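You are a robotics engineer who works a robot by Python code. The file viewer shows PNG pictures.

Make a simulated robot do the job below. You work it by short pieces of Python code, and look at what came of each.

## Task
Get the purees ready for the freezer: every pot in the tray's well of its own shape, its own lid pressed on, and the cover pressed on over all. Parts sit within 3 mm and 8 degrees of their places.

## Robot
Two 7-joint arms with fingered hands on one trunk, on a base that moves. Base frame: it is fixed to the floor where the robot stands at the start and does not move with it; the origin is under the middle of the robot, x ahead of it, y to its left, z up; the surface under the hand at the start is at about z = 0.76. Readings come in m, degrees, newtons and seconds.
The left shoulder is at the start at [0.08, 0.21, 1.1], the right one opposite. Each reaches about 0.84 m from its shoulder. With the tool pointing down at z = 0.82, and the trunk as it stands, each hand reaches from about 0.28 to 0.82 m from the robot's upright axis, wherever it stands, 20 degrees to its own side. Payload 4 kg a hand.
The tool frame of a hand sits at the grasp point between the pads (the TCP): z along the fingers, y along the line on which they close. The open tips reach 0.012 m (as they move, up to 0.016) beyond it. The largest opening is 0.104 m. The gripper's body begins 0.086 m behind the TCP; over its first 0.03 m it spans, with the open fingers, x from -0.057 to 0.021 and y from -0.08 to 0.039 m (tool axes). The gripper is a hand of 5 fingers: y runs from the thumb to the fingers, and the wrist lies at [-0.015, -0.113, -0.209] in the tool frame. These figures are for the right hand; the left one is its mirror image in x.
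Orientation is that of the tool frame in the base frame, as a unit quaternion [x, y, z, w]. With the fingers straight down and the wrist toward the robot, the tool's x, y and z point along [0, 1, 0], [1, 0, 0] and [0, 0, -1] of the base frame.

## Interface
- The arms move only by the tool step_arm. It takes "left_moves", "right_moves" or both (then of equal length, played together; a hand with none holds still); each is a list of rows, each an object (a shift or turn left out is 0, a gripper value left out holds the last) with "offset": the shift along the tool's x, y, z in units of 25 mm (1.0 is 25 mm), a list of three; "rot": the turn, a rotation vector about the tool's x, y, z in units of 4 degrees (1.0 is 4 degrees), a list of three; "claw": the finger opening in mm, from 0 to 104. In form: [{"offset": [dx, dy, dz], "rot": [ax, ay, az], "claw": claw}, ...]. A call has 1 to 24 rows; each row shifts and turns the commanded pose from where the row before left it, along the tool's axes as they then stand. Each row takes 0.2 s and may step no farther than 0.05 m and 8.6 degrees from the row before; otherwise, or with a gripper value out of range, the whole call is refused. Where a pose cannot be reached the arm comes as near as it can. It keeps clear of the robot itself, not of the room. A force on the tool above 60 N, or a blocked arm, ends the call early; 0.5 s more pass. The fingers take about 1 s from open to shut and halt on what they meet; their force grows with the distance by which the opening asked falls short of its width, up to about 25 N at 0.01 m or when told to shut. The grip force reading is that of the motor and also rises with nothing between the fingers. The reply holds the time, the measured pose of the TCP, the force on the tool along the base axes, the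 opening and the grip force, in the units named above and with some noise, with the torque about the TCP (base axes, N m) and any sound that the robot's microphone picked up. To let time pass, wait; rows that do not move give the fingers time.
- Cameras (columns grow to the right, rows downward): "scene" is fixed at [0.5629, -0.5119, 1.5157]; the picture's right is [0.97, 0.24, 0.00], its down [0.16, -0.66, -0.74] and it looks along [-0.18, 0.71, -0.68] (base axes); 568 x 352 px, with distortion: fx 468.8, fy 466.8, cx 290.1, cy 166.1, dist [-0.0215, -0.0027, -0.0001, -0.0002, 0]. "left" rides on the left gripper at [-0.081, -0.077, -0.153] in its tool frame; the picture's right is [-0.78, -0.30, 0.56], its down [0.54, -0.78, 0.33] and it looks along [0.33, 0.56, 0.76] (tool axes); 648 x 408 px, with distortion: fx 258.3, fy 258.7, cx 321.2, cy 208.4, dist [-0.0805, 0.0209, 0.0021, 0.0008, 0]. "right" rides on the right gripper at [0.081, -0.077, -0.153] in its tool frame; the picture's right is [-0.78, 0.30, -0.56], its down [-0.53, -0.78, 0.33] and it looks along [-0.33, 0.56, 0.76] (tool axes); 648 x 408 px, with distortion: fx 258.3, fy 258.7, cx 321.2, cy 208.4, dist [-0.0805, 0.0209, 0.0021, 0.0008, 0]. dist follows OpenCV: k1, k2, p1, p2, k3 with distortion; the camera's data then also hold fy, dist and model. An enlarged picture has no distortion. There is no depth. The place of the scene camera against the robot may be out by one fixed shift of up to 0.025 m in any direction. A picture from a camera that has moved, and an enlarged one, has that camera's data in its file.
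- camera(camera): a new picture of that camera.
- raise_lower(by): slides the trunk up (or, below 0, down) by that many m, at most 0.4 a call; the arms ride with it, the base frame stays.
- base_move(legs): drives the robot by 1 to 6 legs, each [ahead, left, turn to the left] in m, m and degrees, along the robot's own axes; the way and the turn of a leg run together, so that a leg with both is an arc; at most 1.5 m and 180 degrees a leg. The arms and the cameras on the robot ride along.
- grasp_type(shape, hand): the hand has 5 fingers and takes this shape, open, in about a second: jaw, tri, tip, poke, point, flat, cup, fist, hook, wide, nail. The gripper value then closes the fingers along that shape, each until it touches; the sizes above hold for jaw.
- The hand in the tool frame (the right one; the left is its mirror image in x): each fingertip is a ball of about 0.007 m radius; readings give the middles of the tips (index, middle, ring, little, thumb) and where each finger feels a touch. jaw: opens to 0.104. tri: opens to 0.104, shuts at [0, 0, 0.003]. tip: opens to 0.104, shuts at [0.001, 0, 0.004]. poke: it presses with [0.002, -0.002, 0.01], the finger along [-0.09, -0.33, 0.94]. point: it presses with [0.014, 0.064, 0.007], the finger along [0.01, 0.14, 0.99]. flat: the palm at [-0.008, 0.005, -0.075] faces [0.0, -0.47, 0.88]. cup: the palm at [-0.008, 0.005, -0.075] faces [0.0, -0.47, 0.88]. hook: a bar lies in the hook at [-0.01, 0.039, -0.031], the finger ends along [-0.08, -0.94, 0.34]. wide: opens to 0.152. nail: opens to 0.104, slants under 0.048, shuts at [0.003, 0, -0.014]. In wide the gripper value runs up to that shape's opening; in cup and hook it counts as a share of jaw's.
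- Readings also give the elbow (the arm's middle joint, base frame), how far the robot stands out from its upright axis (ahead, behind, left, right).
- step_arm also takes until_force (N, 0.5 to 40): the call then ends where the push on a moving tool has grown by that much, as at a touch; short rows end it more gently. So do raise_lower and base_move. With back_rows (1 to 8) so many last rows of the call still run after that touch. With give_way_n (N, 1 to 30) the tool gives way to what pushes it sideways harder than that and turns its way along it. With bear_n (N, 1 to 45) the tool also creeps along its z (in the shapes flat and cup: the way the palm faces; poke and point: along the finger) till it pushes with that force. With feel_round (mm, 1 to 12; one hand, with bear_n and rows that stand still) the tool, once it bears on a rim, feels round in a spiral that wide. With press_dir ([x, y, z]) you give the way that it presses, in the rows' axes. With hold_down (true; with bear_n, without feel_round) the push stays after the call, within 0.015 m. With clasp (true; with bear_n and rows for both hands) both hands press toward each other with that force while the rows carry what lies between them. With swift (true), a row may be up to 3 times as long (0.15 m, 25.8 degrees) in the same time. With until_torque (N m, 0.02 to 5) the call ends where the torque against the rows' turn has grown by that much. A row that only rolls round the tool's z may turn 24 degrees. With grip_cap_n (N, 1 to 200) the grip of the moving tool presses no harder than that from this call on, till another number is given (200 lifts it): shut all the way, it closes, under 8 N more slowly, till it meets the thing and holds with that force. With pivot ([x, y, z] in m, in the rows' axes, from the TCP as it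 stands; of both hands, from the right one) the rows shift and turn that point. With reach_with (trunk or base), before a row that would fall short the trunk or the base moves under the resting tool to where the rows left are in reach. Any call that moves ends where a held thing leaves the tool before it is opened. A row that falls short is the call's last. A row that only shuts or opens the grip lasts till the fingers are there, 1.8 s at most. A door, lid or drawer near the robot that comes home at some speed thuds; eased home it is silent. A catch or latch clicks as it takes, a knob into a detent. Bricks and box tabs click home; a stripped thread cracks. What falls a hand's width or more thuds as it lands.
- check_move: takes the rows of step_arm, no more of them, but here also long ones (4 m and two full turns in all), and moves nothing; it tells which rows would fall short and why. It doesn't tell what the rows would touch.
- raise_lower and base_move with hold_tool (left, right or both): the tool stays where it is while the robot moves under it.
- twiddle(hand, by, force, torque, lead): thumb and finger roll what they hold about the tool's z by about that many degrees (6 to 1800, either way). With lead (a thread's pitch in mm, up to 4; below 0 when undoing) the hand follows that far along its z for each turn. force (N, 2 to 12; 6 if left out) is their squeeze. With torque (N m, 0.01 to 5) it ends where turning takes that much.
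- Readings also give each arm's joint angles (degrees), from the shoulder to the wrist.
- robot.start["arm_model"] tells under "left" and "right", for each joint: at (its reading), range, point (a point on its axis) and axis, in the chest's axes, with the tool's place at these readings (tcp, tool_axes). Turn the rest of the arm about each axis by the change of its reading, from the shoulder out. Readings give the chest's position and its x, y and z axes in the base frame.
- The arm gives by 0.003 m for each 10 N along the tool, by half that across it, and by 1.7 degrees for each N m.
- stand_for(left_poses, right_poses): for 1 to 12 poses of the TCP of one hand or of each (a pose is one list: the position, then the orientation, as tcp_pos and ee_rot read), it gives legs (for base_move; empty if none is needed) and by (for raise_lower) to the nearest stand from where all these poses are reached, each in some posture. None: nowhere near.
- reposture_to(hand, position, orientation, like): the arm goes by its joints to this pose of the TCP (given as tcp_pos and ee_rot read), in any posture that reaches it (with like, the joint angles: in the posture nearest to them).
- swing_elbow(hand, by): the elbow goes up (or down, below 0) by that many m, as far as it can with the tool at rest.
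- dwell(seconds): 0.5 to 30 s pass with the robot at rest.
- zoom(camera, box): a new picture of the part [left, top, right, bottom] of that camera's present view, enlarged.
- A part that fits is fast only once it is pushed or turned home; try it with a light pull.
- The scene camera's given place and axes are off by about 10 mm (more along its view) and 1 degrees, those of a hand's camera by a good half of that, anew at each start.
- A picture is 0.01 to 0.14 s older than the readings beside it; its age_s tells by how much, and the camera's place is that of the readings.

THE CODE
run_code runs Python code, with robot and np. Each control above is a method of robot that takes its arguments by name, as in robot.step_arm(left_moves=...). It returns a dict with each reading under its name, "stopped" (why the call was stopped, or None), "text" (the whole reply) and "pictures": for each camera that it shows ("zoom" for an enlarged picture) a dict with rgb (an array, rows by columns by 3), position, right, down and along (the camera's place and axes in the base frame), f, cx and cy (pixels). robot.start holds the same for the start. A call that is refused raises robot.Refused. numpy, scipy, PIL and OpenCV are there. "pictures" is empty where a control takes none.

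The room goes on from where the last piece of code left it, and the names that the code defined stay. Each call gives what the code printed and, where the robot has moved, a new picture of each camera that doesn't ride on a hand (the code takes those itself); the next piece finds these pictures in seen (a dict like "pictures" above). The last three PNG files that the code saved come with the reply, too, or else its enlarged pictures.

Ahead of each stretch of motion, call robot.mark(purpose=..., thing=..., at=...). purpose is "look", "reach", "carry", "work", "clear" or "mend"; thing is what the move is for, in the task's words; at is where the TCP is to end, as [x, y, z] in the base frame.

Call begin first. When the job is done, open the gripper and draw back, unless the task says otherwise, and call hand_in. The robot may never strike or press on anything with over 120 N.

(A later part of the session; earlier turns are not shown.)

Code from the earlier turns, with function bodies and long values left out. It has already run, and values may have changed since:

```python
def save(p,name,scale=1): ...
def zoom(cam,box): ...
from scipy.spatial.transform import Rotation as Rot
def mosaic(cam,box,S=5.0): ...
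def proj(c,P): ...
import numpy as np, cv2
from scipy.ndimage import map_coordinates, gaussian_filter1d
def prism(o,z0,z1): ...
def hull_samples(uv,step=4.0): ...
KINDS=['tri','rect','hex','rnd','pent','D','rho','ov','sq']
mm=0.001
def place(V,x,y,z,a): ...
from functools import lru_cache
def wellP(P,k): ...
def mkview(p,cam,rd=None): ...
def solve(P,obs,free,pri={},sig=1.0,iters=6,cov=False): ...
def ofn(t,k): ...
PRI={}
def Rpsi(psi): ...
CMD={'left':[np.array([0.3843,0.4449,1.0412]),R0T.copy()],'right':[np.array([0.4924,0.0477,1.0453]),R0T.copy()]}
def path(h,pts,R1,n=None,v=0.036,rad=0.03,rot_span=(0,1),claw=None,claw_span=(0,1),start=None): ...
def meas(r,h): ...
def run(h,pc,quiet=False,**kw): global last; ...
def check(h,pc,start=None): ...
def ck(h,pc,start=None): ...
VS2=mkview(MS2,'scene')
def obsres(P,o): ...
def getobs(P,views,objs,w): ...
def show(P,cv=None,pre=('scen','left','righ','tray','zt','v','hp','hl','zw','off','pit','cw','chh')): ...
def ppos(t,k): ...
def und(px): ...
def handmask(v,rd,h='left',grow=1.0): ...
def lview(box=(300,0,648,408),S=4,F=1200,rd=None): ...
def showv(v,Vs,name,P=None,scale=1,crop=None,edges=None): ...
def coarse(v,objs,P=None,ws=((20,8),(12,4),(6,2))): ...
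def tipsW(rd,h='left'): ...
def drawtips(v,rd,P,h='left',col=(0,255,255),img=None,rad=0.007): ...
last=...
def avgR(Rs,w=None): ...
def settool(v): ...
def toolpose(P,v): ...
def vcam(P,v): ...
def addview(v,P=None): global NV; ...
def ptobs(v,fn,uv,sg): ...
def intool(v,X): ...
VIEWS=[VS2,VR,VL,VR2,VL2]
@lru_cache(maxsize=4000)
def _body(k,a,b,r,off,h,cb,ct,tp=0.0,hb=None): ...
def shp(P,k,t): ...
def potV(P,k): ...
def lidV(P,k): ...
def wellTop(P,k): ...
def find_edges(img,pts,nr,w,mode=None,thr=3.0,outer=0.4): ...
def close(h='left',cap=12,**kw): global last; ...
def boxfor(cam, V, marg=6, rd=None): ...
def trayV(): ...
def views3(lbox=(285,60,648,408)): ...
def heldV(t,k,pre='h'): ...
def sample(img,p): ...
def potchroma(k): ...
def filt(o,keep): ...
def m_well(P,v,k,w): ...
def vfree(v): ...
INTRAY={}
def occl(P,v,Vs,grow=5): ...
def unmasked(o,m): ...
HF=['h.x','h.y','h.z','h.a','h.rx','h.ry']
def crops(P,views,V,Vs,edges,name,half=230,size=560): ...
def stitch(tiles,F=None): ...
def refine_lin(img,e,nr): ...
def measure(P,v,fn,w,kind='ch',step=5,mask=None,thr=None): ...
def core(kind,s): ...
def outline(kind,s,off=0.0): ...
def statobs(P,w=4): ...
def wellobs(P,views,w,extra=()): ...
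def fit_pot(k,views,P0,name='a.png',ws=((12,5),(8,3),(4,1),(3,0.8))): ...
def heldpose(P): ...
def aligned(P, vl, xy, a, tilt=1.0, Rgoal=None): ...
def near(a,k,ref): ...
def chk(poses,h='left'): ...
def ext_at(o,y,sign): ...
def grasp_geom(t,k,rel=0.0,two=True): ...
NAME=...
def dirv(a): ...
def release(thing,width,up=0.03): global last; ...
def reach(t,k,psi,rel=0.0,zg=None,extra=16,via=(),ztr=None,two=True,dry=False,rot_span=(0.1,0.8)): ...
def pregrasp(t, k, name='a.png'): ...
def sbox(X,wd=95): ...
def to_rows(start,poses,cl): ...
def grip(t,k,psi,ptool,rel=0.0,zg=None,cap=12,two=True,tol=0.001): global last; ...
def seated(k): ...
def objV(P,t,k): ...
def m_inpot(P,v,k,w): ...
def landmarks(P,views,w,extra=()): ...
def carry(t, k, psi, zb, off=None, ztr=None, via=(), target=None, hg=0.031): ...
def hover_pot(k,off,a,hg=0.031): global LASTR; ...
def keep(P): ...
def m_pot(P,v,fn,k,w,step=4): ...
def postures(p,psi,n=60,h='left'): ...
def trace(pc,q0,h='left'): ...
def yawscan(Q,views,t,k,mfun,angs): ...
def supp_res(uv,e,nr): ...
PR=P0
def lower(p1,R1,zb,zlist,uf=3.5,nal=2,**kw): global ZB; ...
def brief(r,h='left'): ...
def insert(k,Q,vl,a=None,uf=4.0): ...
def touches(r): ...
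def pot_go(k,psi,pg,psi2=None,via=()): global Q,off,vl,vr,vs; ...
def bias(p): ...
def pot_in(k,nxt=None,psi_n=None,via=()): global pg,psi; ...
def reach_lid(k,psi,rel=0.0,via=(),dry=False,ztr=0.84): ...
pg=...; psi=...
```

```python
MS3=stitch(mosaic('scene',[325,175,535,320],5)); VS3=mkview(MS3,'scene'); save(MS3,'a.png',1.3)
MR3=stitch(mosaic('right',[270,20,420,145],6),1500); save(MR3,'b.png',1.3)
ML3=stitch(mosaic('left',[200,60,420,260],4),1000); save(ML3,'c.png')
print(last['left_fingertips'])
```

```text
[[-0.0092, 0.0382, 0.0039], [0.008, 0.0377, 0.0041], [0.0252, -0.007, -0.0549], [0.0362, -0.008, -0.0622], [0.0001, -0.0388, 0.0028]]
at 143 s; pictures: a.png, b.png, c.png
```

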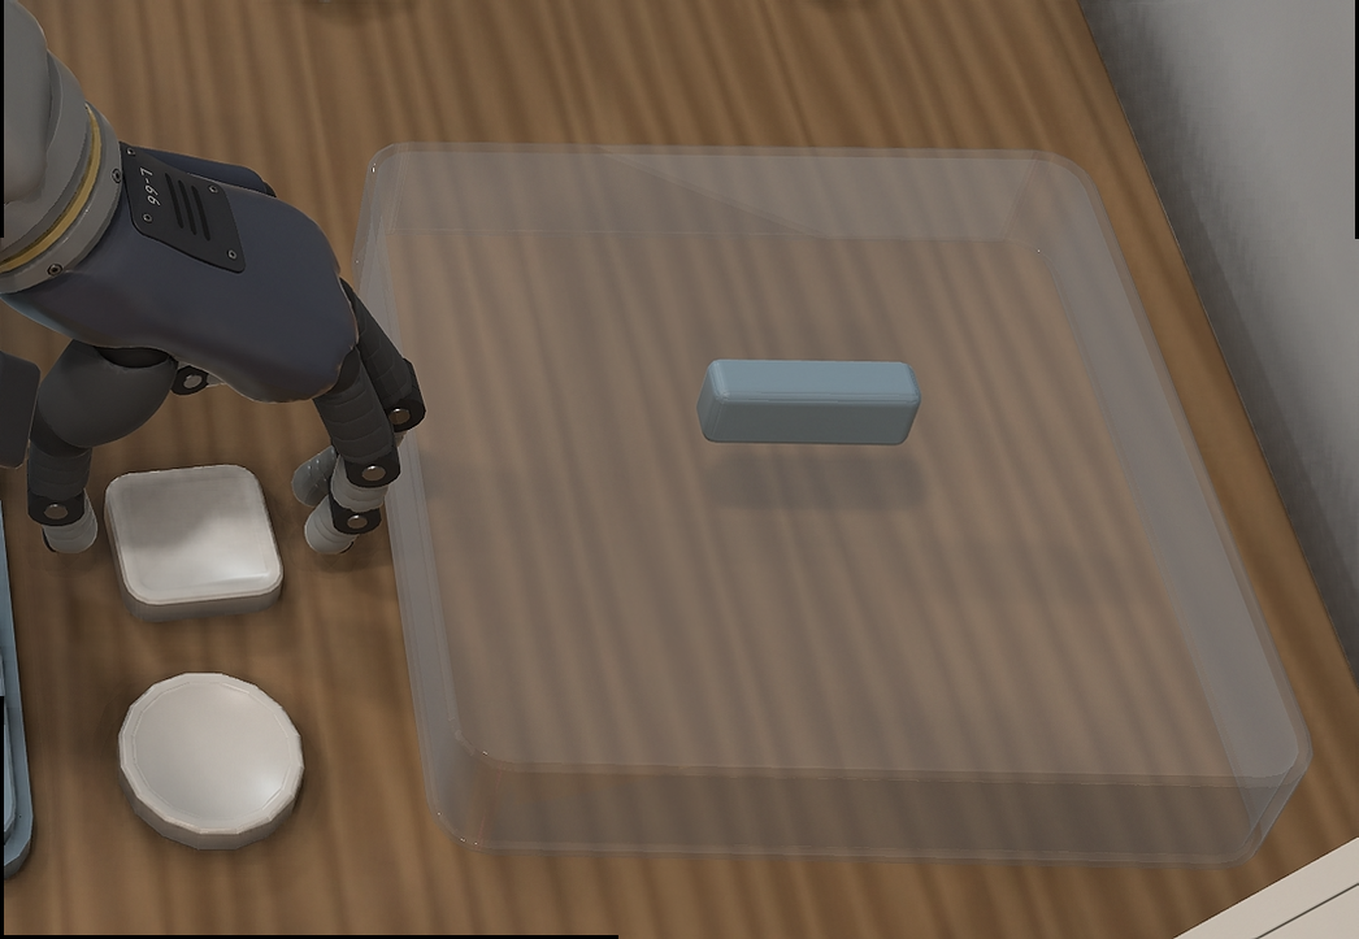

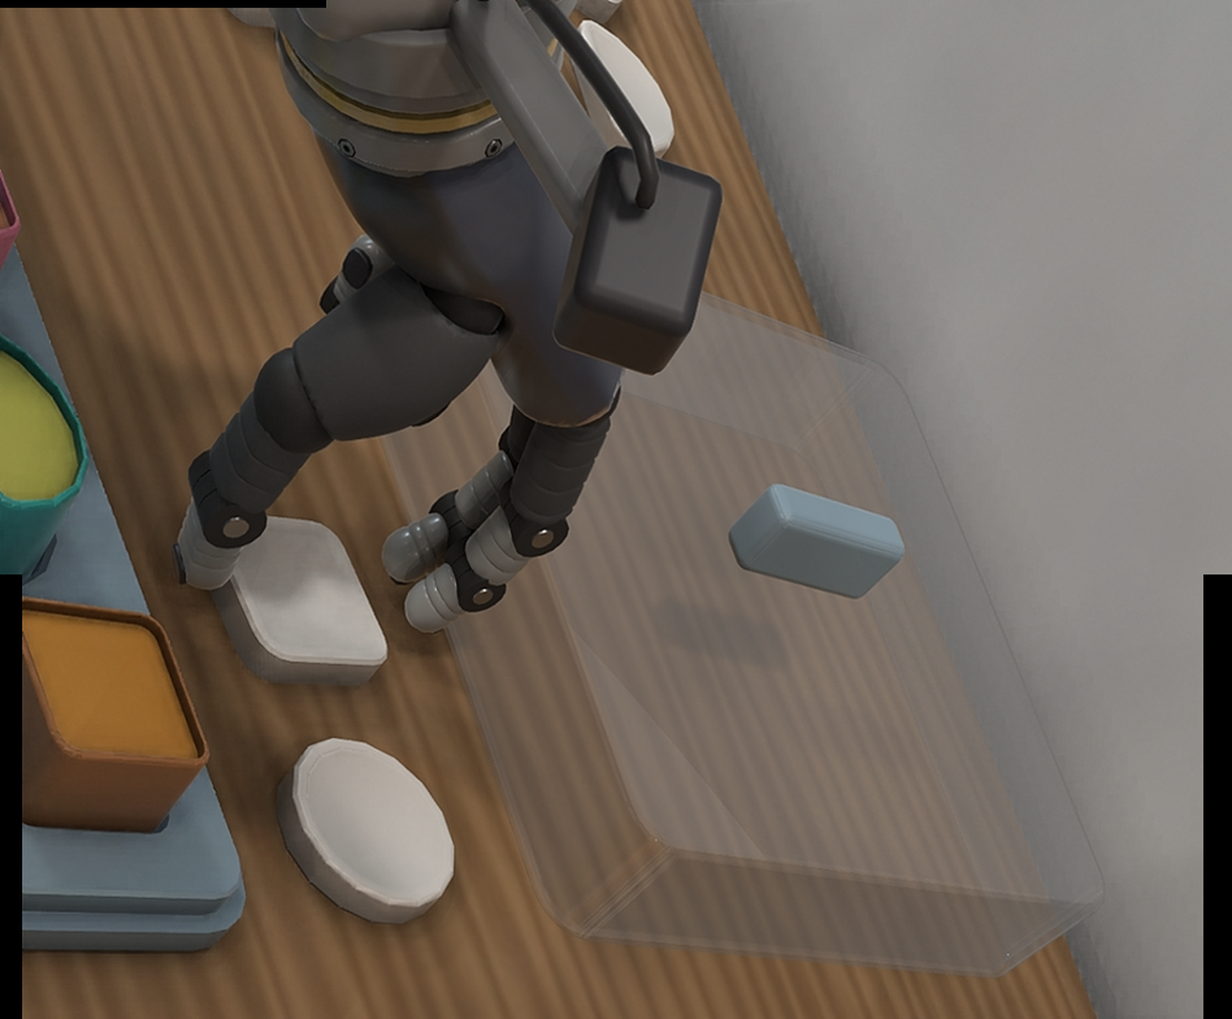

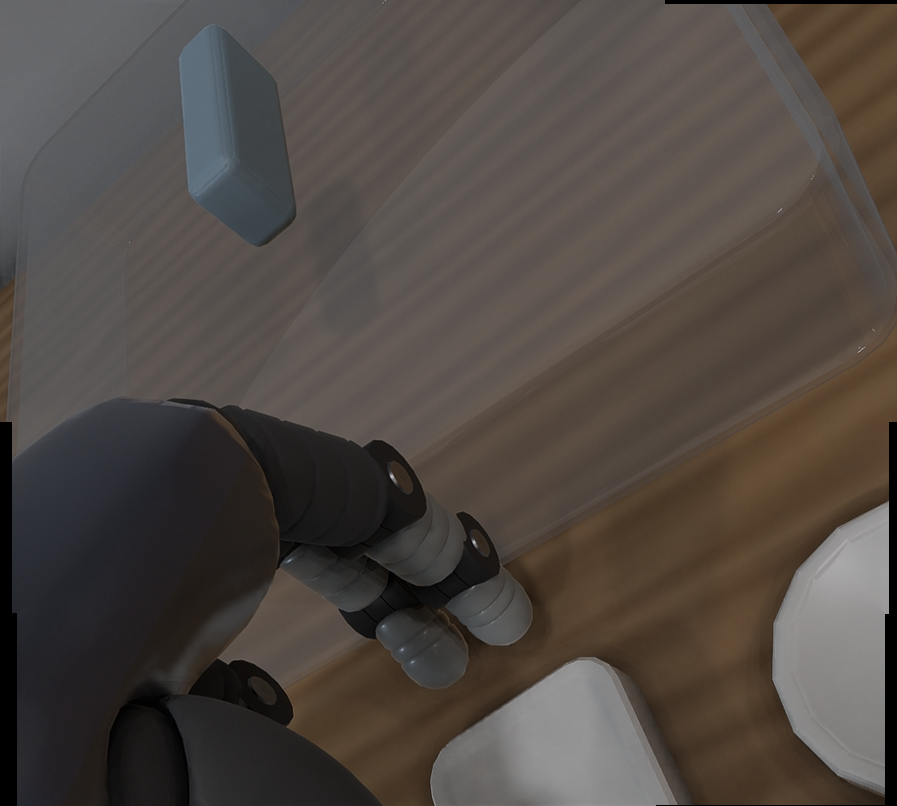

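```python
def lid_down(k,psi,ptool,rel=0.0,shift=0.0,extra=4,zend=None,uf=2.5):
    xy,a_=ppos('lid',k); yc,wd=grasp_geom('lid',k,rel); g=xy+dirv(psi)*(yc+0.0005+shift)
    CMD['left'][0]=ptool.copy(); R=CMD['left'][1]; zt=PR['zt']*mm
    zs_=[z for z in zt+np.array([0.0195,0.017,0.0148,0.0132,0.012,0.011,0.010,0.009,0.008,0.007]) if z<ptool[2]-0.0008 and (zend is None or z>zend+0.0005)]
    if zend is not None: zs_.append(zend)
    poses=[(np.r_[g,z],R) for z in zs_]; z0=meas(last,'left')[0][2]
    r=run('left',(poses,[wd*1000+extra]+[None]*(len(poses)-1)),until_force=uf)
    if r['stopped']: zm=meas(r,'left')[0][2]; CMD['left'][0]=np.r_[g,0.5*(zm+ptool[2]+zm-z0)]
    print(r['left_fingertips']); return r
robot.mark(purpose='reach',thing='square lid',at=[0.553,0.037,0.771])
r=lid_down('sq',psi,pg,shift=-0.001,extra=2)
pg2=pregrasp('lid','sq'); print(pg2)
save(stitch(mosaic('right',[270,50,370,130],6),1500),'b.png',1.3)
```

```text
t=144.4 left p=[551.4  36.  772.4] psi=18.71 dp=[0. 0. 0.] dR=[ 0.07  0.09 -0.06] F=[-0.1, 0.5, 0.4] T=[-0.02, 0.0, -0.02] w=0.0496 gf=0.1 stopped=stopped in row 7 (left hand): the force on the tool changed by as much as was asked; the c []
[[-0.0092, 0.0324, 0.0045], [0.0095, 0.0322, 0.0042], [0.0252, -0.007, -0.0549], [0.0362, -0.008, -0.0622], [0.0003, -0.0327, 0.0027]]
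in tool frame [ 0.4  1.3 12.1] tool-CMD [-0.6 -0.6  0.1] n 136 0.14
[0.55203198 0.03578575 0.77235034]
at 144 s; pictures: scene, a.png, b.png
```

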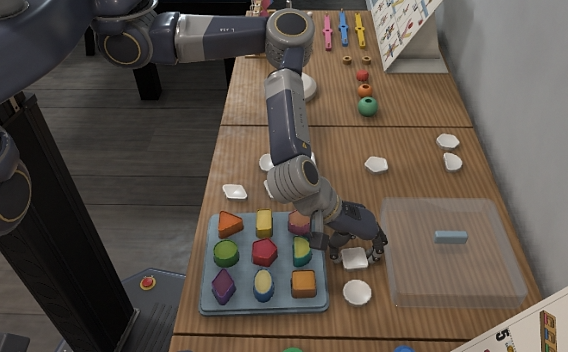

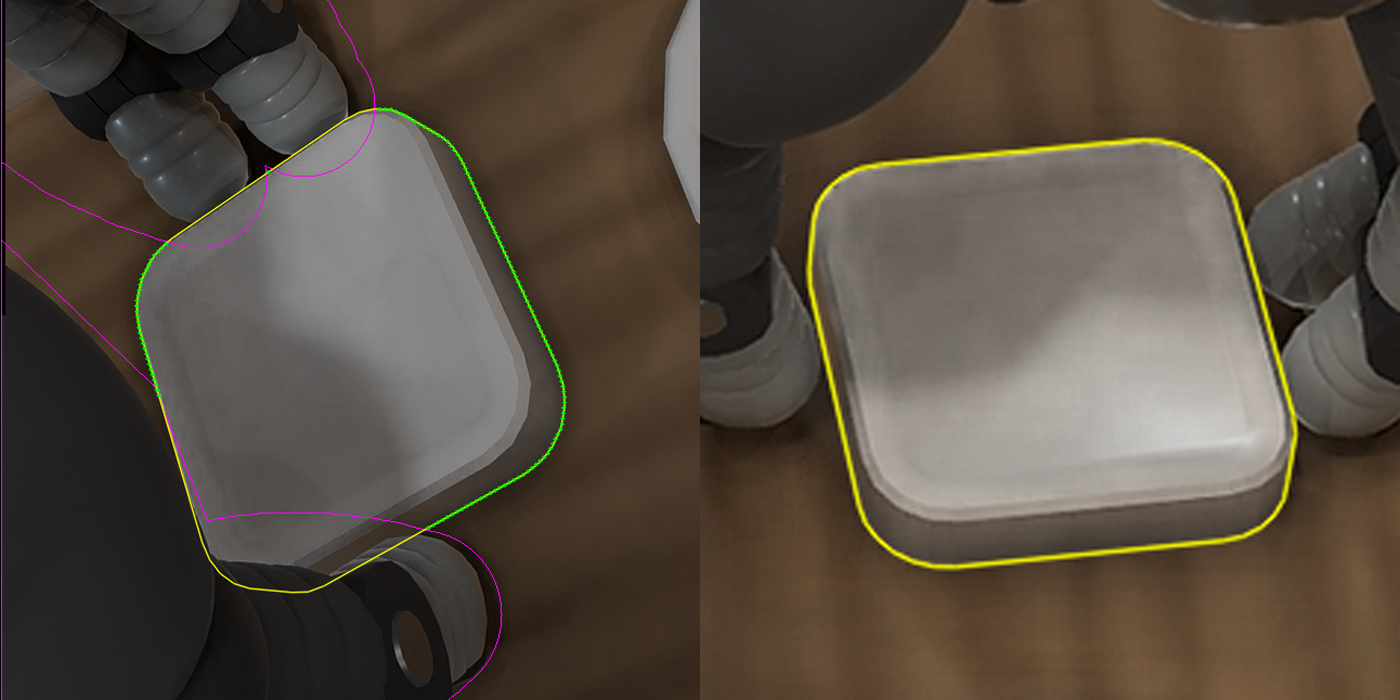

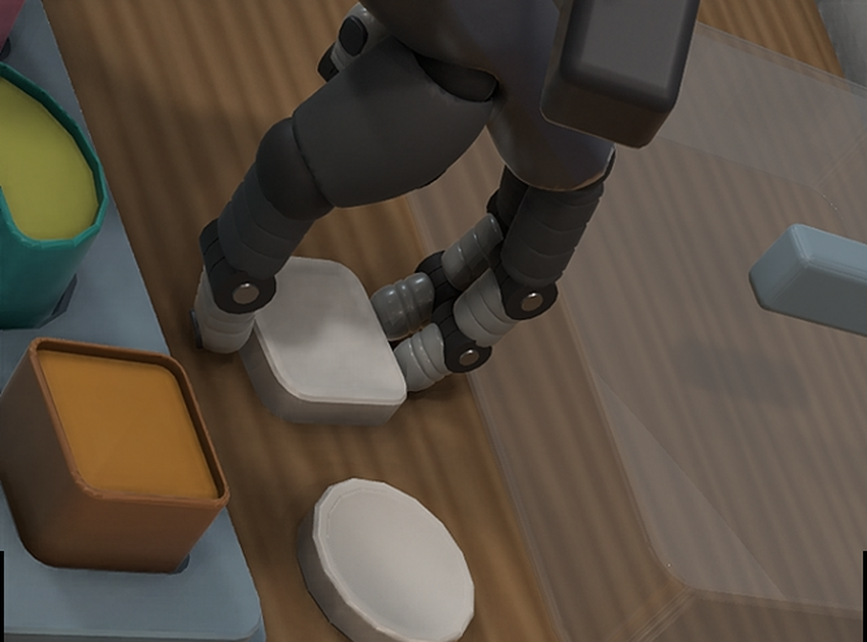

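```python
TILT=-1.3
def Rlid(psi): return Rpsi(psi)@Rot.from_euler('x',TILT,degrees=True).as_matrix()
CMD['left'][0]=pg2.copy(); g=pg2+np.r_[dirv(psi)*0.001,-0.001]
r=run('left',([(g,Rlid(psi)),(g,Rlid(psi))],[None,0]),grip_cap_n=12); print(r['left_fingertips'])
vg=lview((275,185,440,335),5,1400); vs=mkview(zoom('scene',sbox(np.r_[ppos('lid','sq')[0],0.77])),'scene')
crops(PR,(vg,vs),objV(PR,'lid','sq'),[objV(PR,'lid','sq')],[],'a.png',size=700)
```

```text
t=145.7 left p=[553.6  36.6 772.7] psi=18.80 dp=[0.6 0.5 1.3] dR=[0.03 0.48 0.04] F=[-0.7, -0.1, 4.7] T=[-0.01, 0.11, 0.02] w=0.0423 gf=12.0 stopped= ['left_touch: [[-0.0078, 0.022, 0.0042], [0.0083, 0.0236, 0.004], -, -, [-0.0005, -0.0275, 0.0045]]']
[[-0.0084, 0.0268, 0.0045], [0.0085, 0.0279, 0.0039], [0.0244, -0.0074, -0.0584], [0.0361, -0.008, -0.066], [0.0004, -0.0303, 0.003]]
at 146 s; pictures: scene, a.png
```

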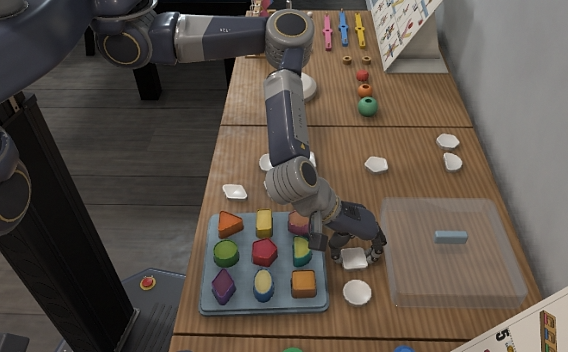

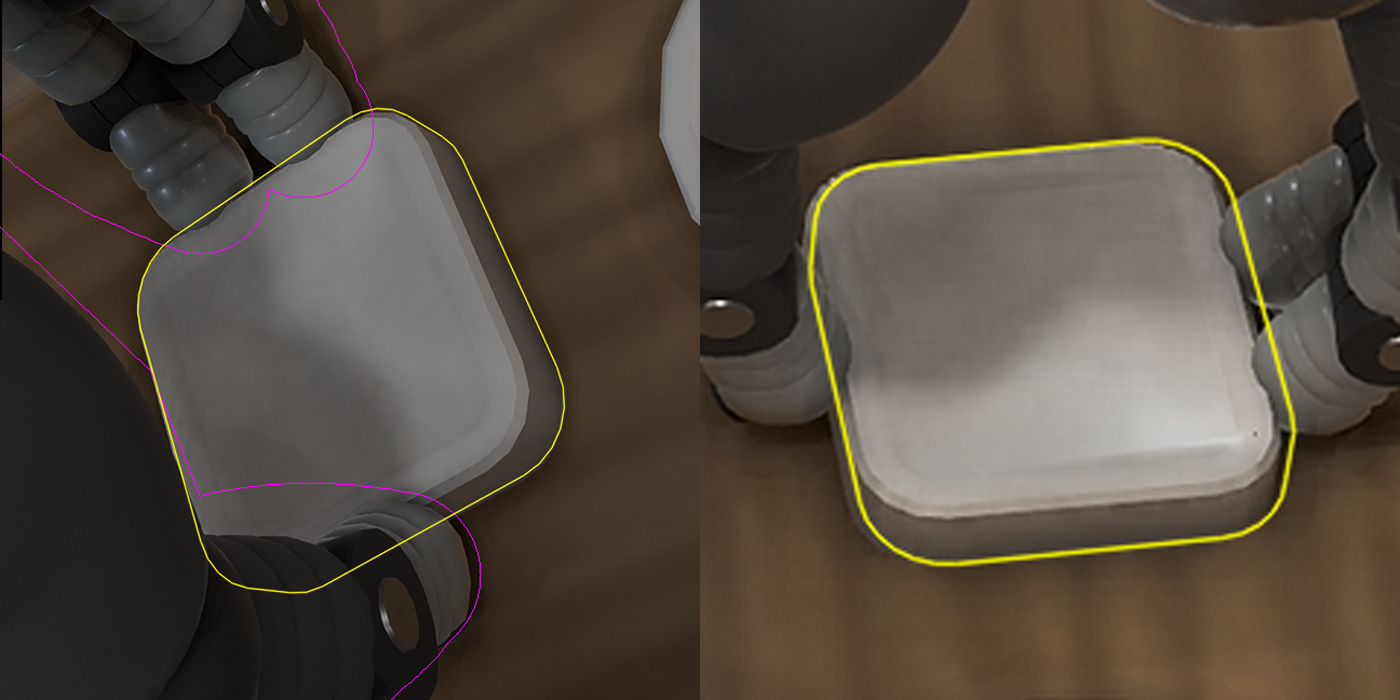

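```python
@lru_cache(maxsize=500)
def _rsq(h,r,n=5):
    out=[]
    for i,(sx,sy) in enumerate(((1,1),(-1,1),(-1,-1),(1,-1))):
        t=np.pi/2*i+np.linspace(0,np.pi/2,n); out.append(np.c_[sx*(h-r)+r*np.cos(t),sy*(h-r)+r*np.sin(t)])
    return np.vstack(out)
PR.update({'T.B':114.,'T.rB':14.,'T.hB':10.,'T.T':110.,'T.rT':11.,'T.c':1.0})
PRI.update({'T.c':(1,0.5),'T.hB':(10,3),'T.rB':(14,4),'T.rT':(11,4),'T.T':(110,4)})
def trayM(P):
    zt=P['zt']*mm; top=(P['zw']+P['chh'])*mm
    V=np.vstack([prism(_rsq(P['T.B']*mm,P['T.rB']*mm),zt,zt+P['T.hB']*mm),prism(_rsq(P['T.T']*mm,P['T.rT']*mm),top-0.004,top-P['T.c']*mm),prism(_rsq((P['T.T']-P['T.c'])*mm,(P['T.rT']-P['T.c'])*mm),top-0.001,top)])
    return place(V,P['tray.x']*mm,P['tray.y']*mm,0,P['tray.a'])
def m_tray(P,v,w):
    o=measure(P,v,trayM,w,step=10)
    if o is None: return None
    ci=sample(v['ch'],o['e']-3.5*o['n'])[:,:3]-500; co=sample(v['ch'],o['e']+4*o['n'])[:,:3]-500
    return filt(o,(ci[:,2]<0)&(co[:,2]>8)&(co[:,2]<45))
TF=['T.B','T.rB','T.hB','T.T','T.rT','T.c']
P=dict(PR); P['tray.x'],P['tray.y'],P['tray.a']=383.01,-1.68,14.63
for ww,sg in((20,8),(10,4),(5,1.5),(4,1)):
    ot=[o for o in[m_tray(P,v,ww) for v in VIEWS] if o]
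    P,cv_=solve(P,ot,TF,PRI,sg,4,True)
show(P,cv_,('T.',)); print([(o['v']['cam'],len(o['e']),np.median(np.abs(obsres(P,o))).round(2)) for o in ot])
for k in TF: PR[k]=P[k]
showv(VS2,[trayM(P)],'a.png',P,crop=(20,480,720,1050),scale=1.7,edges=ot)
_landmarks=landmarks
LIDON={}
def landmarks(P,views,w,extra=()):
    ob=[]
    for v in views:
        m=occl(P,v,list(extra),8)
        if v.get('mask') is not None: m=m|v['mask']
        ml=m|occl(P,v,[objV(P,'lid',k) for k in LIDON],4)
        mp=ml|occl(P,v,[objV(P,'pot',k) for k in INTRAY],4)
        for k in KINDS:
            o=unmasked(m_lidon(P,v,k,w),m) if k in LIDON else unmasked(m_inpot(P,v,k,w),ml)
            if o: o['name']=(v['cam'],k); ob.append(o)
        o=unmasked(m_tray(P,v,w),mp)
        if o: o['name']=(v['cam'],'tray'); ob.append(o)
    return ob
def views_sr():
    vs=mkview(stitch(mosaic('scene',boxfor('scene',trayV(),10),6),2800),'scene')
    vr=mkview(stitch(mosaic('right',boxfor('right',trayV(),10),5),1400),'right',last)
    return vs,vr
vs,vr=views_sr(); P=dict(PR); addview(vr,P)
potf=[f'pot.{j}.{c}' for j in INTRAY for c in 'xya']
for ww,sg in((10,4),(6,2),(4,1),(3,0.8)):
    ob=landmarks(P,(vs,vr),ww)
    P,cv_=solve(P,ob,vfree(vr)+(['tray.x','tray.y','tray.a','zf']+potf if ww<7 else []),PRI,sg,4,True)
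show(P,cv_,('tray','zf'))
for k in KINDS:
    w=wellP(P,k); print(k,np.round([P[f'pot.{k}.x']-w[0]*1000,P[f'pot.{k}.y']-w[1]*1000,P[f'pot.{k}.a']-w[2]],2),np.round([cv_[f'pot.{k}.{c}'] for c in 'xya'],2),[(o['name'][0],len(o['e']),float(np.median(obsres(P,o)).round(2))) for o in ob if o['name'][1]==k])
showv(vs,[objV(P,'pot',k) for k in KINDS],'b.png',P,edges=ob,scale=1.3)
Pm=P
```

```text
T.B=117.00±0.06 T.rB=17.07±0.46 T.hB=10.23±0.30 T.T=111.95±0.43 T.rT=12.04±1.07 T.c=0.98±0.46
[('scene', 158, np.float64(0.09)), ('right', 163, np.float64(0.09)), ('left', 54, np.float64(0.06)), ('right', 135, np.float64(0.07))]
tray.x=383.07±0.07 tray.y=-1.76±0.14 tray.a=14.61±0.06 zf=765.22±0.18
tri [-0.28  0.01  0.78] [0.12 0.2  0.31] [('scene', 82, -0.12), ('right', 85, -0.14)]
rect [ 0.17  0.4  -0.17] [0.1  0.22 0.28] [('scene', 58, -0.36), ('right', 82, -0.1)]
hex [0.12 0.16 0.71] [0.1  0.26 0.73] [('scene', 36, 0.1), ('right', 78, 0.15)]
rnd [ 0.09  0.79 -0.04] [0.1  0.16 1.01] [('scene', 75, -0.01), ('right', 78, 0.0)]
pent [ 0.71  0.3  -0.23] [0.09 0.17 0.52] [('scene', 81, -0.02), ('right', 52, -0.04)]
D [-0.24  0.66  0.74] [0.14 0.22 0.53] [('scene', 37, 0.07), ('right', 62, 0.08)]
rho [ 0.62 -0.12  0.03] [0.1  0.16 0.33] [('scene', 72, -0.11), ('right', 85, 0.06)]
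ov [ 0.11 -0.2  -0.55] [0.09 0.17 0.48] [('scene', 68, -0.2), ('right', 76, 0.01)]
sq [ 0.3  -0.64  0.08] [0.08 0.16 0.39] [('scene', 91, 0.05), ('right', 40, 0.1)]
at 146 s; pictures: a.png, b.png
```

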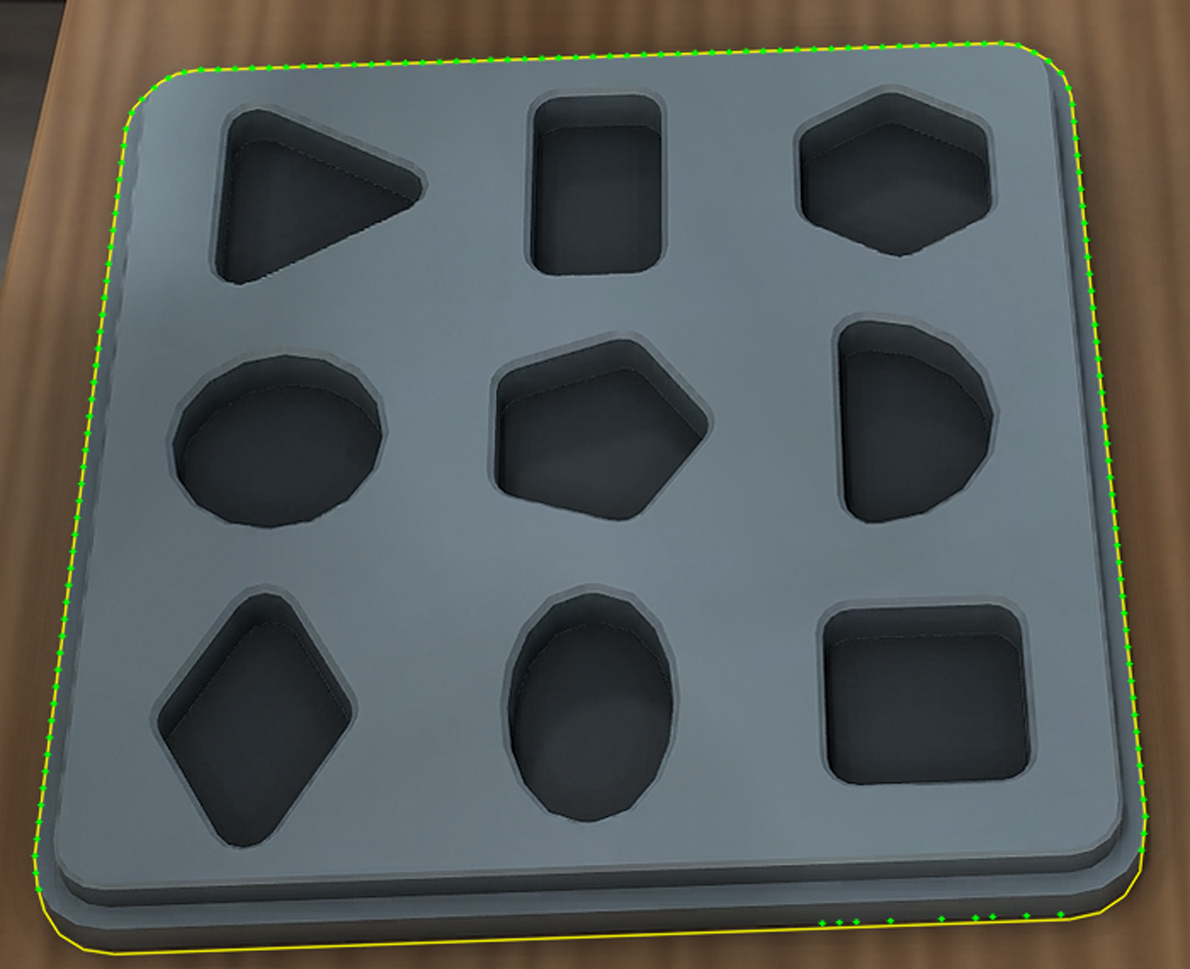

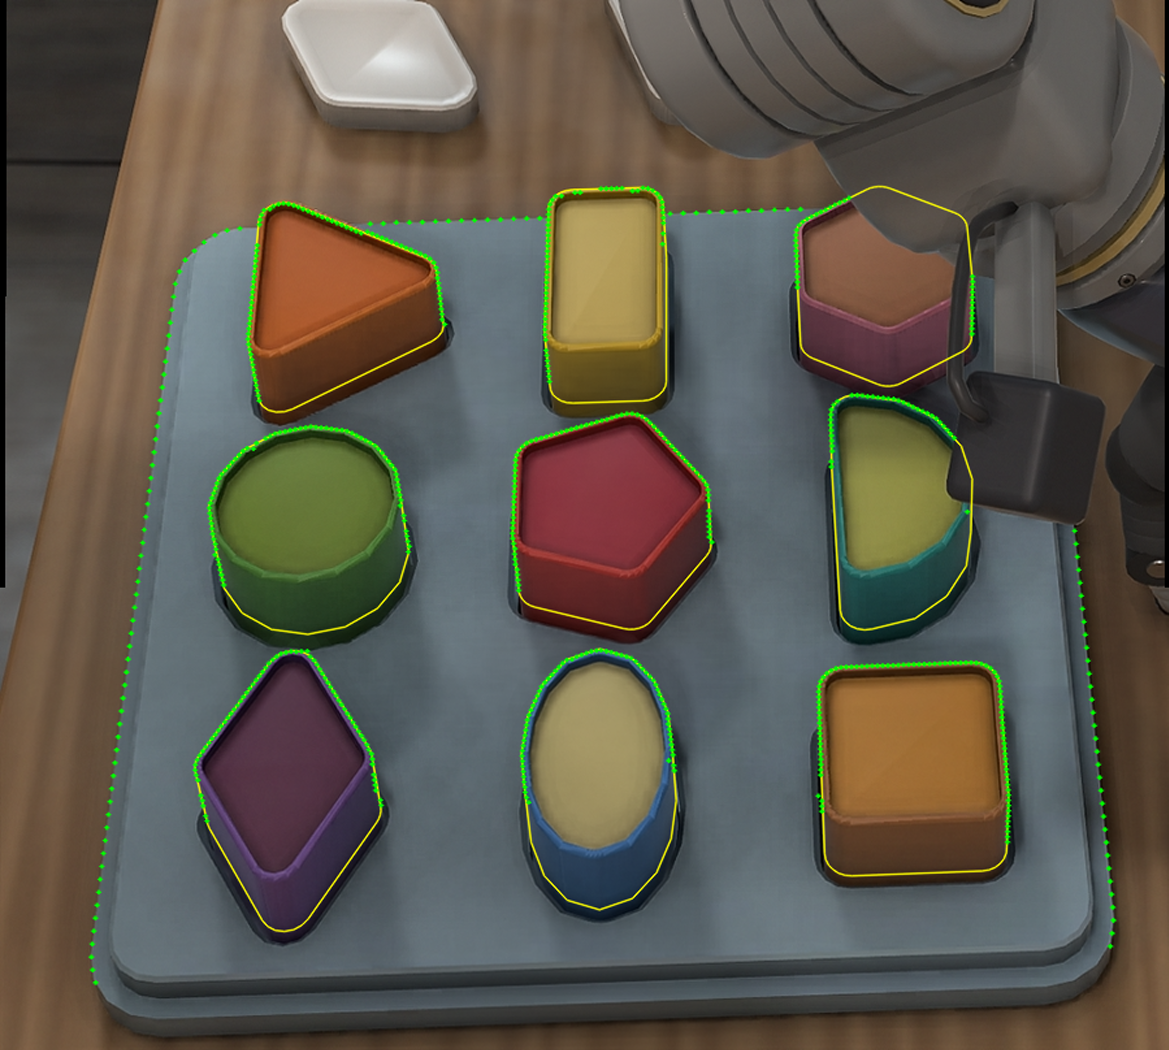

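```python
keep(Pm); PR['zf']=Pm['zf']; PRI['zf']=(PR['zf'],0.1)
for k in KINDS:
    for c,s_ in zip('xya',(0.25,0.25,0.6)): PRI[f'pot.{k}.{c}']=(PR[f'pot.{k}.{c}'],s_)
ZPT=(PR['zf']+PR['hp'])*mm; print(ZPT)
def carry_lid(k,psi2,off,via=(),ztr=0.842,zb=None,hg=0.0115):
    xy,_=ppos('pot',k); p0=CMD['left'][0]; R=Rlid(psi2); zb=zb or ZPT+0.008
    g=np.r_[xy,zb+hg]-Rpsi(psi2)@np.r_[off,0]
    pts=[[p0[0],p0[1],ztr]]+[list(v) for v in via]+[[g[0],g[1],ztr],g]
    L=np.linalg.norm(np.diff(np.array([p0]+pts),axis=0),axis=1).sum()
    pc=path('left',pts,R,v=0.032,rad=0.025,rot_span=(0.05/L,1-0.02/L))
    t_=ck('left',pc) if len(pc[0])<=24 else ck('left',(pc[0][1::2]+pc[0][-1:],pc[1][1::2]+pc[1][-1:])); print(len(pc[0]),t_)
    if not t_.startswith('every'): return None
    robot.mark(purpose='carry',thing=NAME[k]+' lid',at=[g[0],g[1],g[2]-0.012])
    r=run('left',pc); print('elbow',r['left_elbow'],r['left_joint angles'],r['left_fingertips']); return r
off=np.array([0.0004,-0.002]); a_l=ppos('pot','sq')[1]
r=carry_lid('sq',a_l,off)
vl,vs,vr=views3()
P=dict(PR); p,R=CMD['left']; c0=p+R@np.r_[off,0.0115]
P.update({'h.x':c0[0]*1000,'h.y':c0[1]*1000,'h.z':c0[2]*1000,'h.a':a_l,'h.rx':0.,'h.ry':0.})
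crops(P,(vl,vs,vr),heldV('lid','sq')(P),[],[],'a.png')
```

```text
0.803008732332431
9 every row is in reach
t=148.0 left p=[472.6 -55.3 822.6] psi=14.47 dp=[-0.7 -1.5  0.1] dR=[-0.14 -0.19 -0.23] F=[-0.8, 0.3, -0.8] T=[-0.02, 0.0, -0.02] w=0.0416 gf=12.0 stopped= ['left_touch: [[-0.0092, 0.0218, 0.0041], [0.0095, 0.0232, 0.0036], -, -, [-0.0001, -0.0258, 0.0033]]']
elbow [0.3784, 0.2243, 1.1034] [-1.2, 89.3, -104.0, 90.1, 52.3, -88.4, 111.1] [[-0.0089, 0.0268, 0.0039], [0.0088, 0.0276, 0.0041], [0.0251, -0.0053, -0.0651], [0.0372, -0.0051, -0.0704], [0.0004, -0.0303, 0.003]]
at 148 s; pictures: scene, a.png
```

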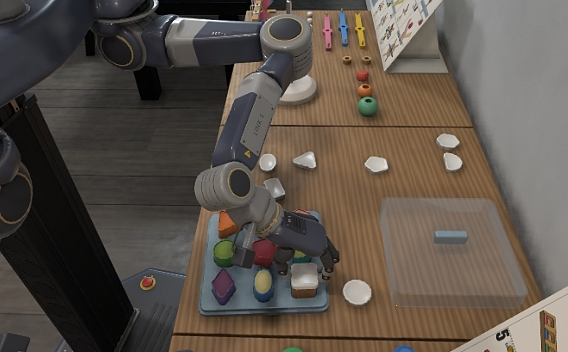

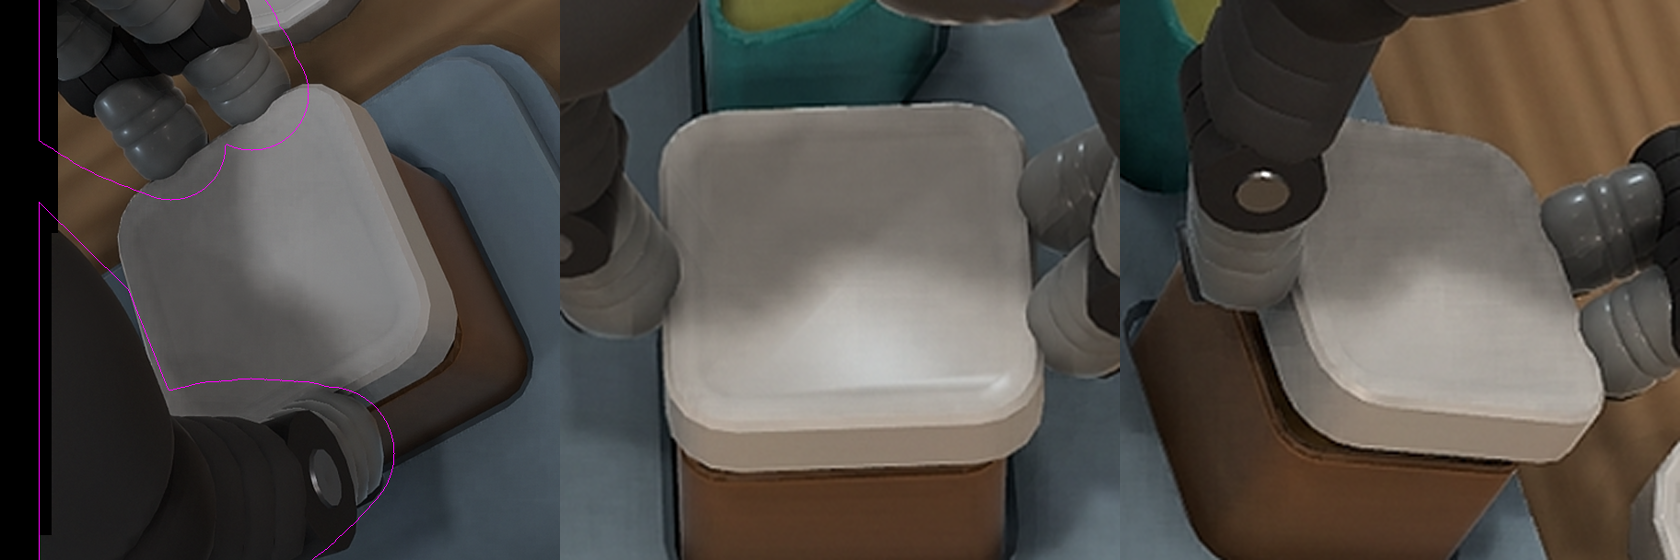

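```python
_U=np.random.RandomState(0).randn(60,3); _U/=np.linalg.norm(_U,axis=1)[:,None]
def fingerVs(p,R,tips,body=True):
    tips=np.array(tips); out=[]
    def cap(a,ra,b,rb): out.append(np.vstack([a+ra*_U,b+rb*_U])@R.T+p)
    for i in(0,1):
        t=tips[i]; k1=t+[0,0.009,-0.014]; k2=t+[0,0.019 if i==0 else 0.022,-0.034]; k3=np.array([t[0],0.035,-0.078])
        cap(t,0.0085,k1,0.010); cap(k1,0.010,k2,0.012); cap(k2,0.012,k3,0.013)
    t=tips[4]; k1=t+[0,-0.004,-0.02]; k2=np.array([0,t[1]*0.5-0.02,-0.048])
    cap(t,0.0095,k1,0.012); cap(k1,0.012,k2,0.014)
    if body:
        cap(k2,0.015,np.array([0,-0.03,-0.085]),0.026); cap(np.array([-0.003,0.03,-0.083]),0.02,np.array([0.04,0.02,-0.09]),0.02); cap(np.array([0.0,0.02,-0.088]),0.024,np.array([0.012,-0.06,-0.15]),0.04)
    return out
def feat_l(v):
    if 'chl' not in v:
        c=v['ch'].copy(); ok=c[...,3]>0; c[...,3]=np.where(ok,(c[...,3]-500)*3.5+300,0); v['chl']=c; v['lin']=v['rgb'].astype(np.float32)
    return v['chl']
def refine_rgb(img,e,nr):
    ts=np.arange(-5,5.01,0.5); X=e[:,None,0]+nr[:,None,0]*ts; Y=e[:,None,1]+nr[:,None,1]*ts; tg=np.c_[-nr[:,1],nr[:,0]]; pr=0
    for d in(-2,-1,0,1,2): pr=pr+cv2.remap(img,(X+d*tg[:,0:1]).astype(np.float32),(Y+d*tg[:,1:2]).astype(np.float32),cv2.INTER_LINEAR)/5
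    m=np.linalg.norm(gaussian_filter1d(pr,1.2,axis=1,order=1),axis=-1); j=np.clip((m*np.exp(-0.5*(ts/1.7)**2)).argmax(1),1,len(ts)-2); ar=np.arange(len(j))
    a,b,c=m[ar,j-1],m[ar,j],m[ar,j+1]; d=np.clip(0.5*(a-c)/np.minimum(a-2*b+c,-1e-6),-1.5,1.5)
    return e+nr*(ts[j]+0.5*d)[:,None]
def m_lid(P,v,fn,k,w,step=4):
    c=vcam(P,v); V=fn(P)
    if ((V-c['t'])@c['R'])[:,2].min()<0.03: return None
    uv=proj(c,V); H,W=v['lum'].shape
    if uv[:,0].max()<0 or uv[:,0].min()>W or uv[:,1].max()<0 or uv[:,1].min()>H or np.abs(uv).max()>8000: return None
    pts,nr=hull_samples(uv,step); e,ok,b=find_edges(feat_l(v),pts,nr,w,None,2.5,outer=0)
    m=v.get('fmask')
    if m is not None: ok&=~m[np.clip(pts[:,1].astype(int),0,H-1),np.clip(pts[:,0].astype(int),0,W-1)]
    if ok.sum()<8: return None
    e=refine_rgb(v['lin'],e[ok],nr[ok]); o=dict(v=v,fn=fn,e=e,n=nr[ok],tot=len(pts))
    ci=sample(v['ch'],e-3*o['n'])[:,:2]-500; co=sample(v['ch'],e+3*o['n'])[:,:2]-500; li=sample(v['lum'],e-3*o['n']); lo=sample(v['lum'],e+3*o['n'])
    return filt(o,(np.abs(ci).max(1)<30)&((np.linalg.norm(ci-co,axis=1)>7)|(li>1.3*lo)))
_objV2=objV
def objV(P,t,k):
    if t=='lid' and k in LIDON: return place(lidV(P,k),P[f'lid.{k}.x']*mm,P[f'lid.{k}.y']*mm,P[f'lid.{k}.z']*mm,P[f'lid.{k}.a'])
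    return _objV2(P,t,k)
def m_lidon(P,v,k,w): return m_lid(P,v,ofn('lid',k),k,w)
def setmasks(P,views,vl,rd):
    p,R=toolpose(P,vl); F=fingerVs(p,R,rd['left_fingertips'])
    for v in views:
        if v['cam']=='left': v['fmask']=v['mask']
        else: v['mask']=v['fmask']=occl(P,v,F,1)
def fit_lid(k,views,P0,name='a.png',ws=((18,8),(12,5),(8,3),(4,1),(3,0.8))):
    P=dict(P0); fn=heldV('lid',k)
    for ww,sg in ws:
        oh=[o for o in[m_lid(P,v,fn,k,ww) for v in views] if o]
        P,cvh=solve(P,oh,HF,{'h.rx':(0,3),'h.ry':(0,3)},sg,4,True)
    show(P,cvh,('h.',)); print([(o['v']['cam'],len(o['e']),o['tot'],round(float(np.median(np.abs(obsres(P,o)))),2)) for o in oh])
    crops(P,views,fn(P),[fn(P)],oh,name); return P
def hover_lid(k,off,a,hg=0.0115,views=None,name='a.png'):
    vl,vs,vr=views or views3(); P=dict(PR); addview(vl,P); addview(vr,P); settool(vl)
    p,R=CMD['left']; c0=p+R@np.r_[off,hg]
    P.update({'h.x':c0[0]*1000,'h.y':c0[1]*1000,'h.z':c0[2]*1000,'h.a':a,'h.rx':0.,'h.ry':0.})
    hv=heldV('lid',k)(P); pri=dict(PRI); setmasks(P,(vl,vs,vr),vl,last)
    for n in('tray.x','tray.y','tray.a'): pri[n]=(PR[n],0.4)
    potf=[f'pot.{j}.{c}' for j in INTRAY if j not in LIDON for c in 'xya']
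    for ww,sg in((14,6),(8,3),(4,1),(4,0.8)):
        ob=landmarks(P,(vl,vs,vr),ww,[hv])
        P=solve(P,ob,vfree(vl)+vfree(vr)+(['tray.x','tray.y','tray.a']+potf if ww<5 else []),pri,sg,4)
    print('tray shift',[round(float(P[n]-PR[n]),2) for n in('tray.x','tray.y','tray.a')],'landmarks',[(c,len([o for o in ob if o['v']['cam']==c]),float(np.median(np.abs(np.concatenate([obsres(P,o) for o in ob if o['v']['cam']==c]+[[0]]))).round(2))) for c in('left','scene','right')])
    pt,Rt_=toolpose(P,vl); print('tool-CMD',((pt-p)*1000).round(1),np.degrees(Rot.from_matrix(Rt_@R.T).as_rotvec()).round(2))
    for j,c in enumerate('xyz'): P['h.'+c]+=(pt-p)[j]*1000
    setmasks(P,(vl,vs,vr),vl,last)
    P=fit_lid(k,(vl,vs,vr),P,name)
    ph,_=heldpose(P); print('in tool',(Rt_.T@(ph-pt)*1000).round(2),'lid-pot',np.round([P['h.x']-P[f'pot.{k}.x'],P['h.y']-P[f'pot.{k}.y'],P['h.z']-ZPT*1000,P['h.a']-near(P[f'pot.{k}.a'],k,P['h.a'])],2))
    return P,vl,vs,vr
Q,vl,vs,vr=hover_lid('sq',off,a_l,views=(vl,vs,vr))
```

```text
tray shift [-0.04, 0.03, 0.02] landmarks [('left', 4, 0.31), ('scene', 8, 0.13), ('right', 10, 0.24)]
tool-CMD [ 0.5 -0.5 -0.3] [-0.17 -0.21 -0.33]
h.x=472.72±0.09 h.y=-53.90±0.09 h.z=810.16±0.15 h.a=14.06±0.20 h.rx=0.51±0.23 h.ry=-0.57±0.40
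[('left', 140, 301, 0.16), ('scene', 99, 148, 0.15), ('right', 68, 136, 0.13)]
in tool [ 0.69 -1.21 12.03] lid-pot [ 1.47  0.01  7.15 -0.66]
at 148 s; pictures: a.png
```

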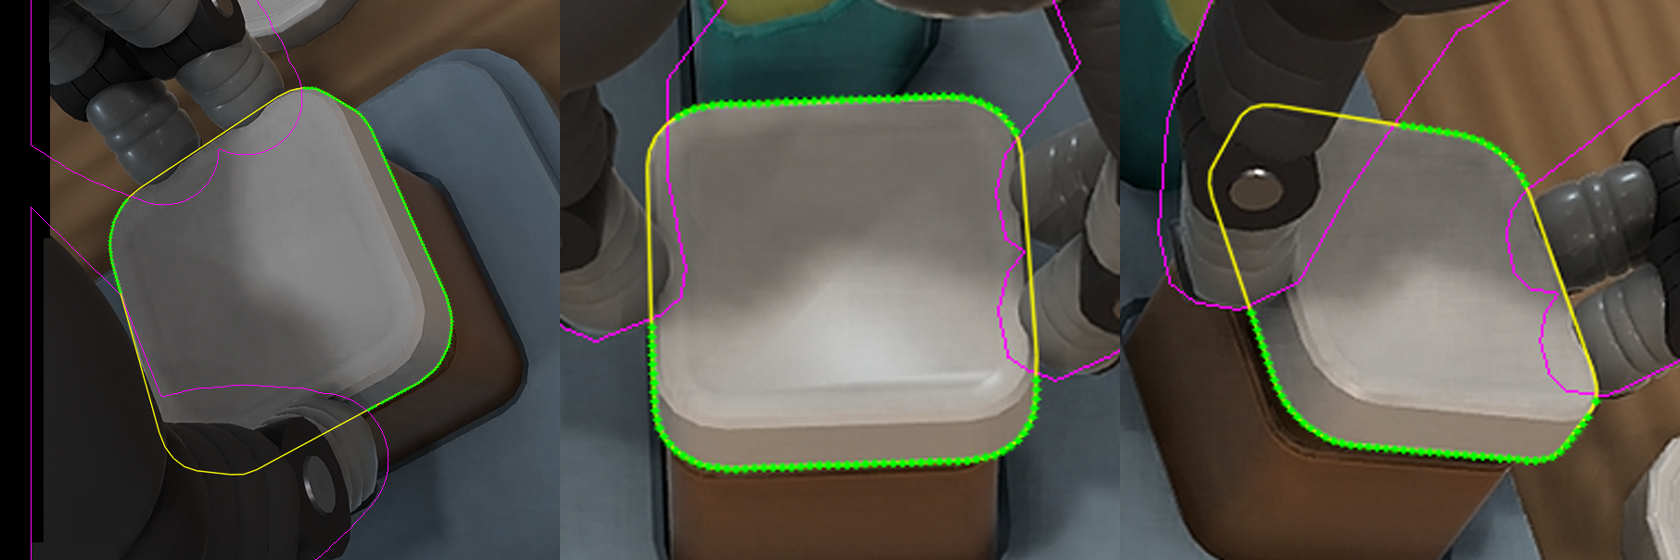

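```python
def lid_lower(k,Q,vl,uf=4.0,zl=(5.5,4,2.5,1,-0.3,-1.5,-2.7,-3.9,-5,-6,-7,-8,-9,-10),nal=2):
    xy=np.array([Q[f'pot.{k}.x'],Q[f'pot.{k}.y']])*mm; a=near(Q[f'pot.{k}.a'],k,Q['h.a'])
    p1,R1,zb=aligned(Q,vl,xy,a,0.7)
    r=lower(p1,R1,zb,ZPT+np.array(zl)*mm,uf=uf,nal=nal); keep(Q); print('lid base - rim',round((ZB-ZPT)*1000,1)); return r
r=lid_lower('sq',Q,vl)
Q,vl,vs,vr=hover_lid('sq',np.array([0.0007,-0.0012]),a_l,hg=0.012)
```

```text
t=151.5 left p=[473.6 -54.1 808.2] psi=14.95 dp=[0. 0. 0.] dR=[ 0.15 -0.1  -0.41] F=[-0.5, 0.2, 2.0] T=[-0.01, -0.01, 0.03] w=0.0411 gf=11.7 stopped=stopped in row 14 (left hand): the force on the tool changed by as much as was asked; the  ['left_touch: [[-0.0089, 0.022, 0.004], [0.0083, 0.0232, 0.0037], -, -, [0.0007, -0.0248, 0.0038]]']
base of held thing at z = 796.0
lid base - rim -7.1
tray shift [0.0, 0.0, 0.0] landmarks [('left', 3, 0.34), ('scene', 7, 0.13), ('right', 9, 0.25)]
tool-CMD [0.3 0.5 0.7] [ 0.17 -0.05 -0.45]
h.x=471.52±0.09 h.y=-53.04±0.10 h.z=796.78±0.16 h.a=12.78±0.19 h.rx=0.35±0.24 h.ry=0.32±0.40
[('left', 141, 301, 0.08), ('scene', 98, 146, 0.14), ('right', 66, 133, 0.21)]
in tool [ 0.98 -1.14 11.91] lid-pot [ 0.3   0.86 -6.23 -1.91]
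at 151 s; pictures: scene, a.png
```

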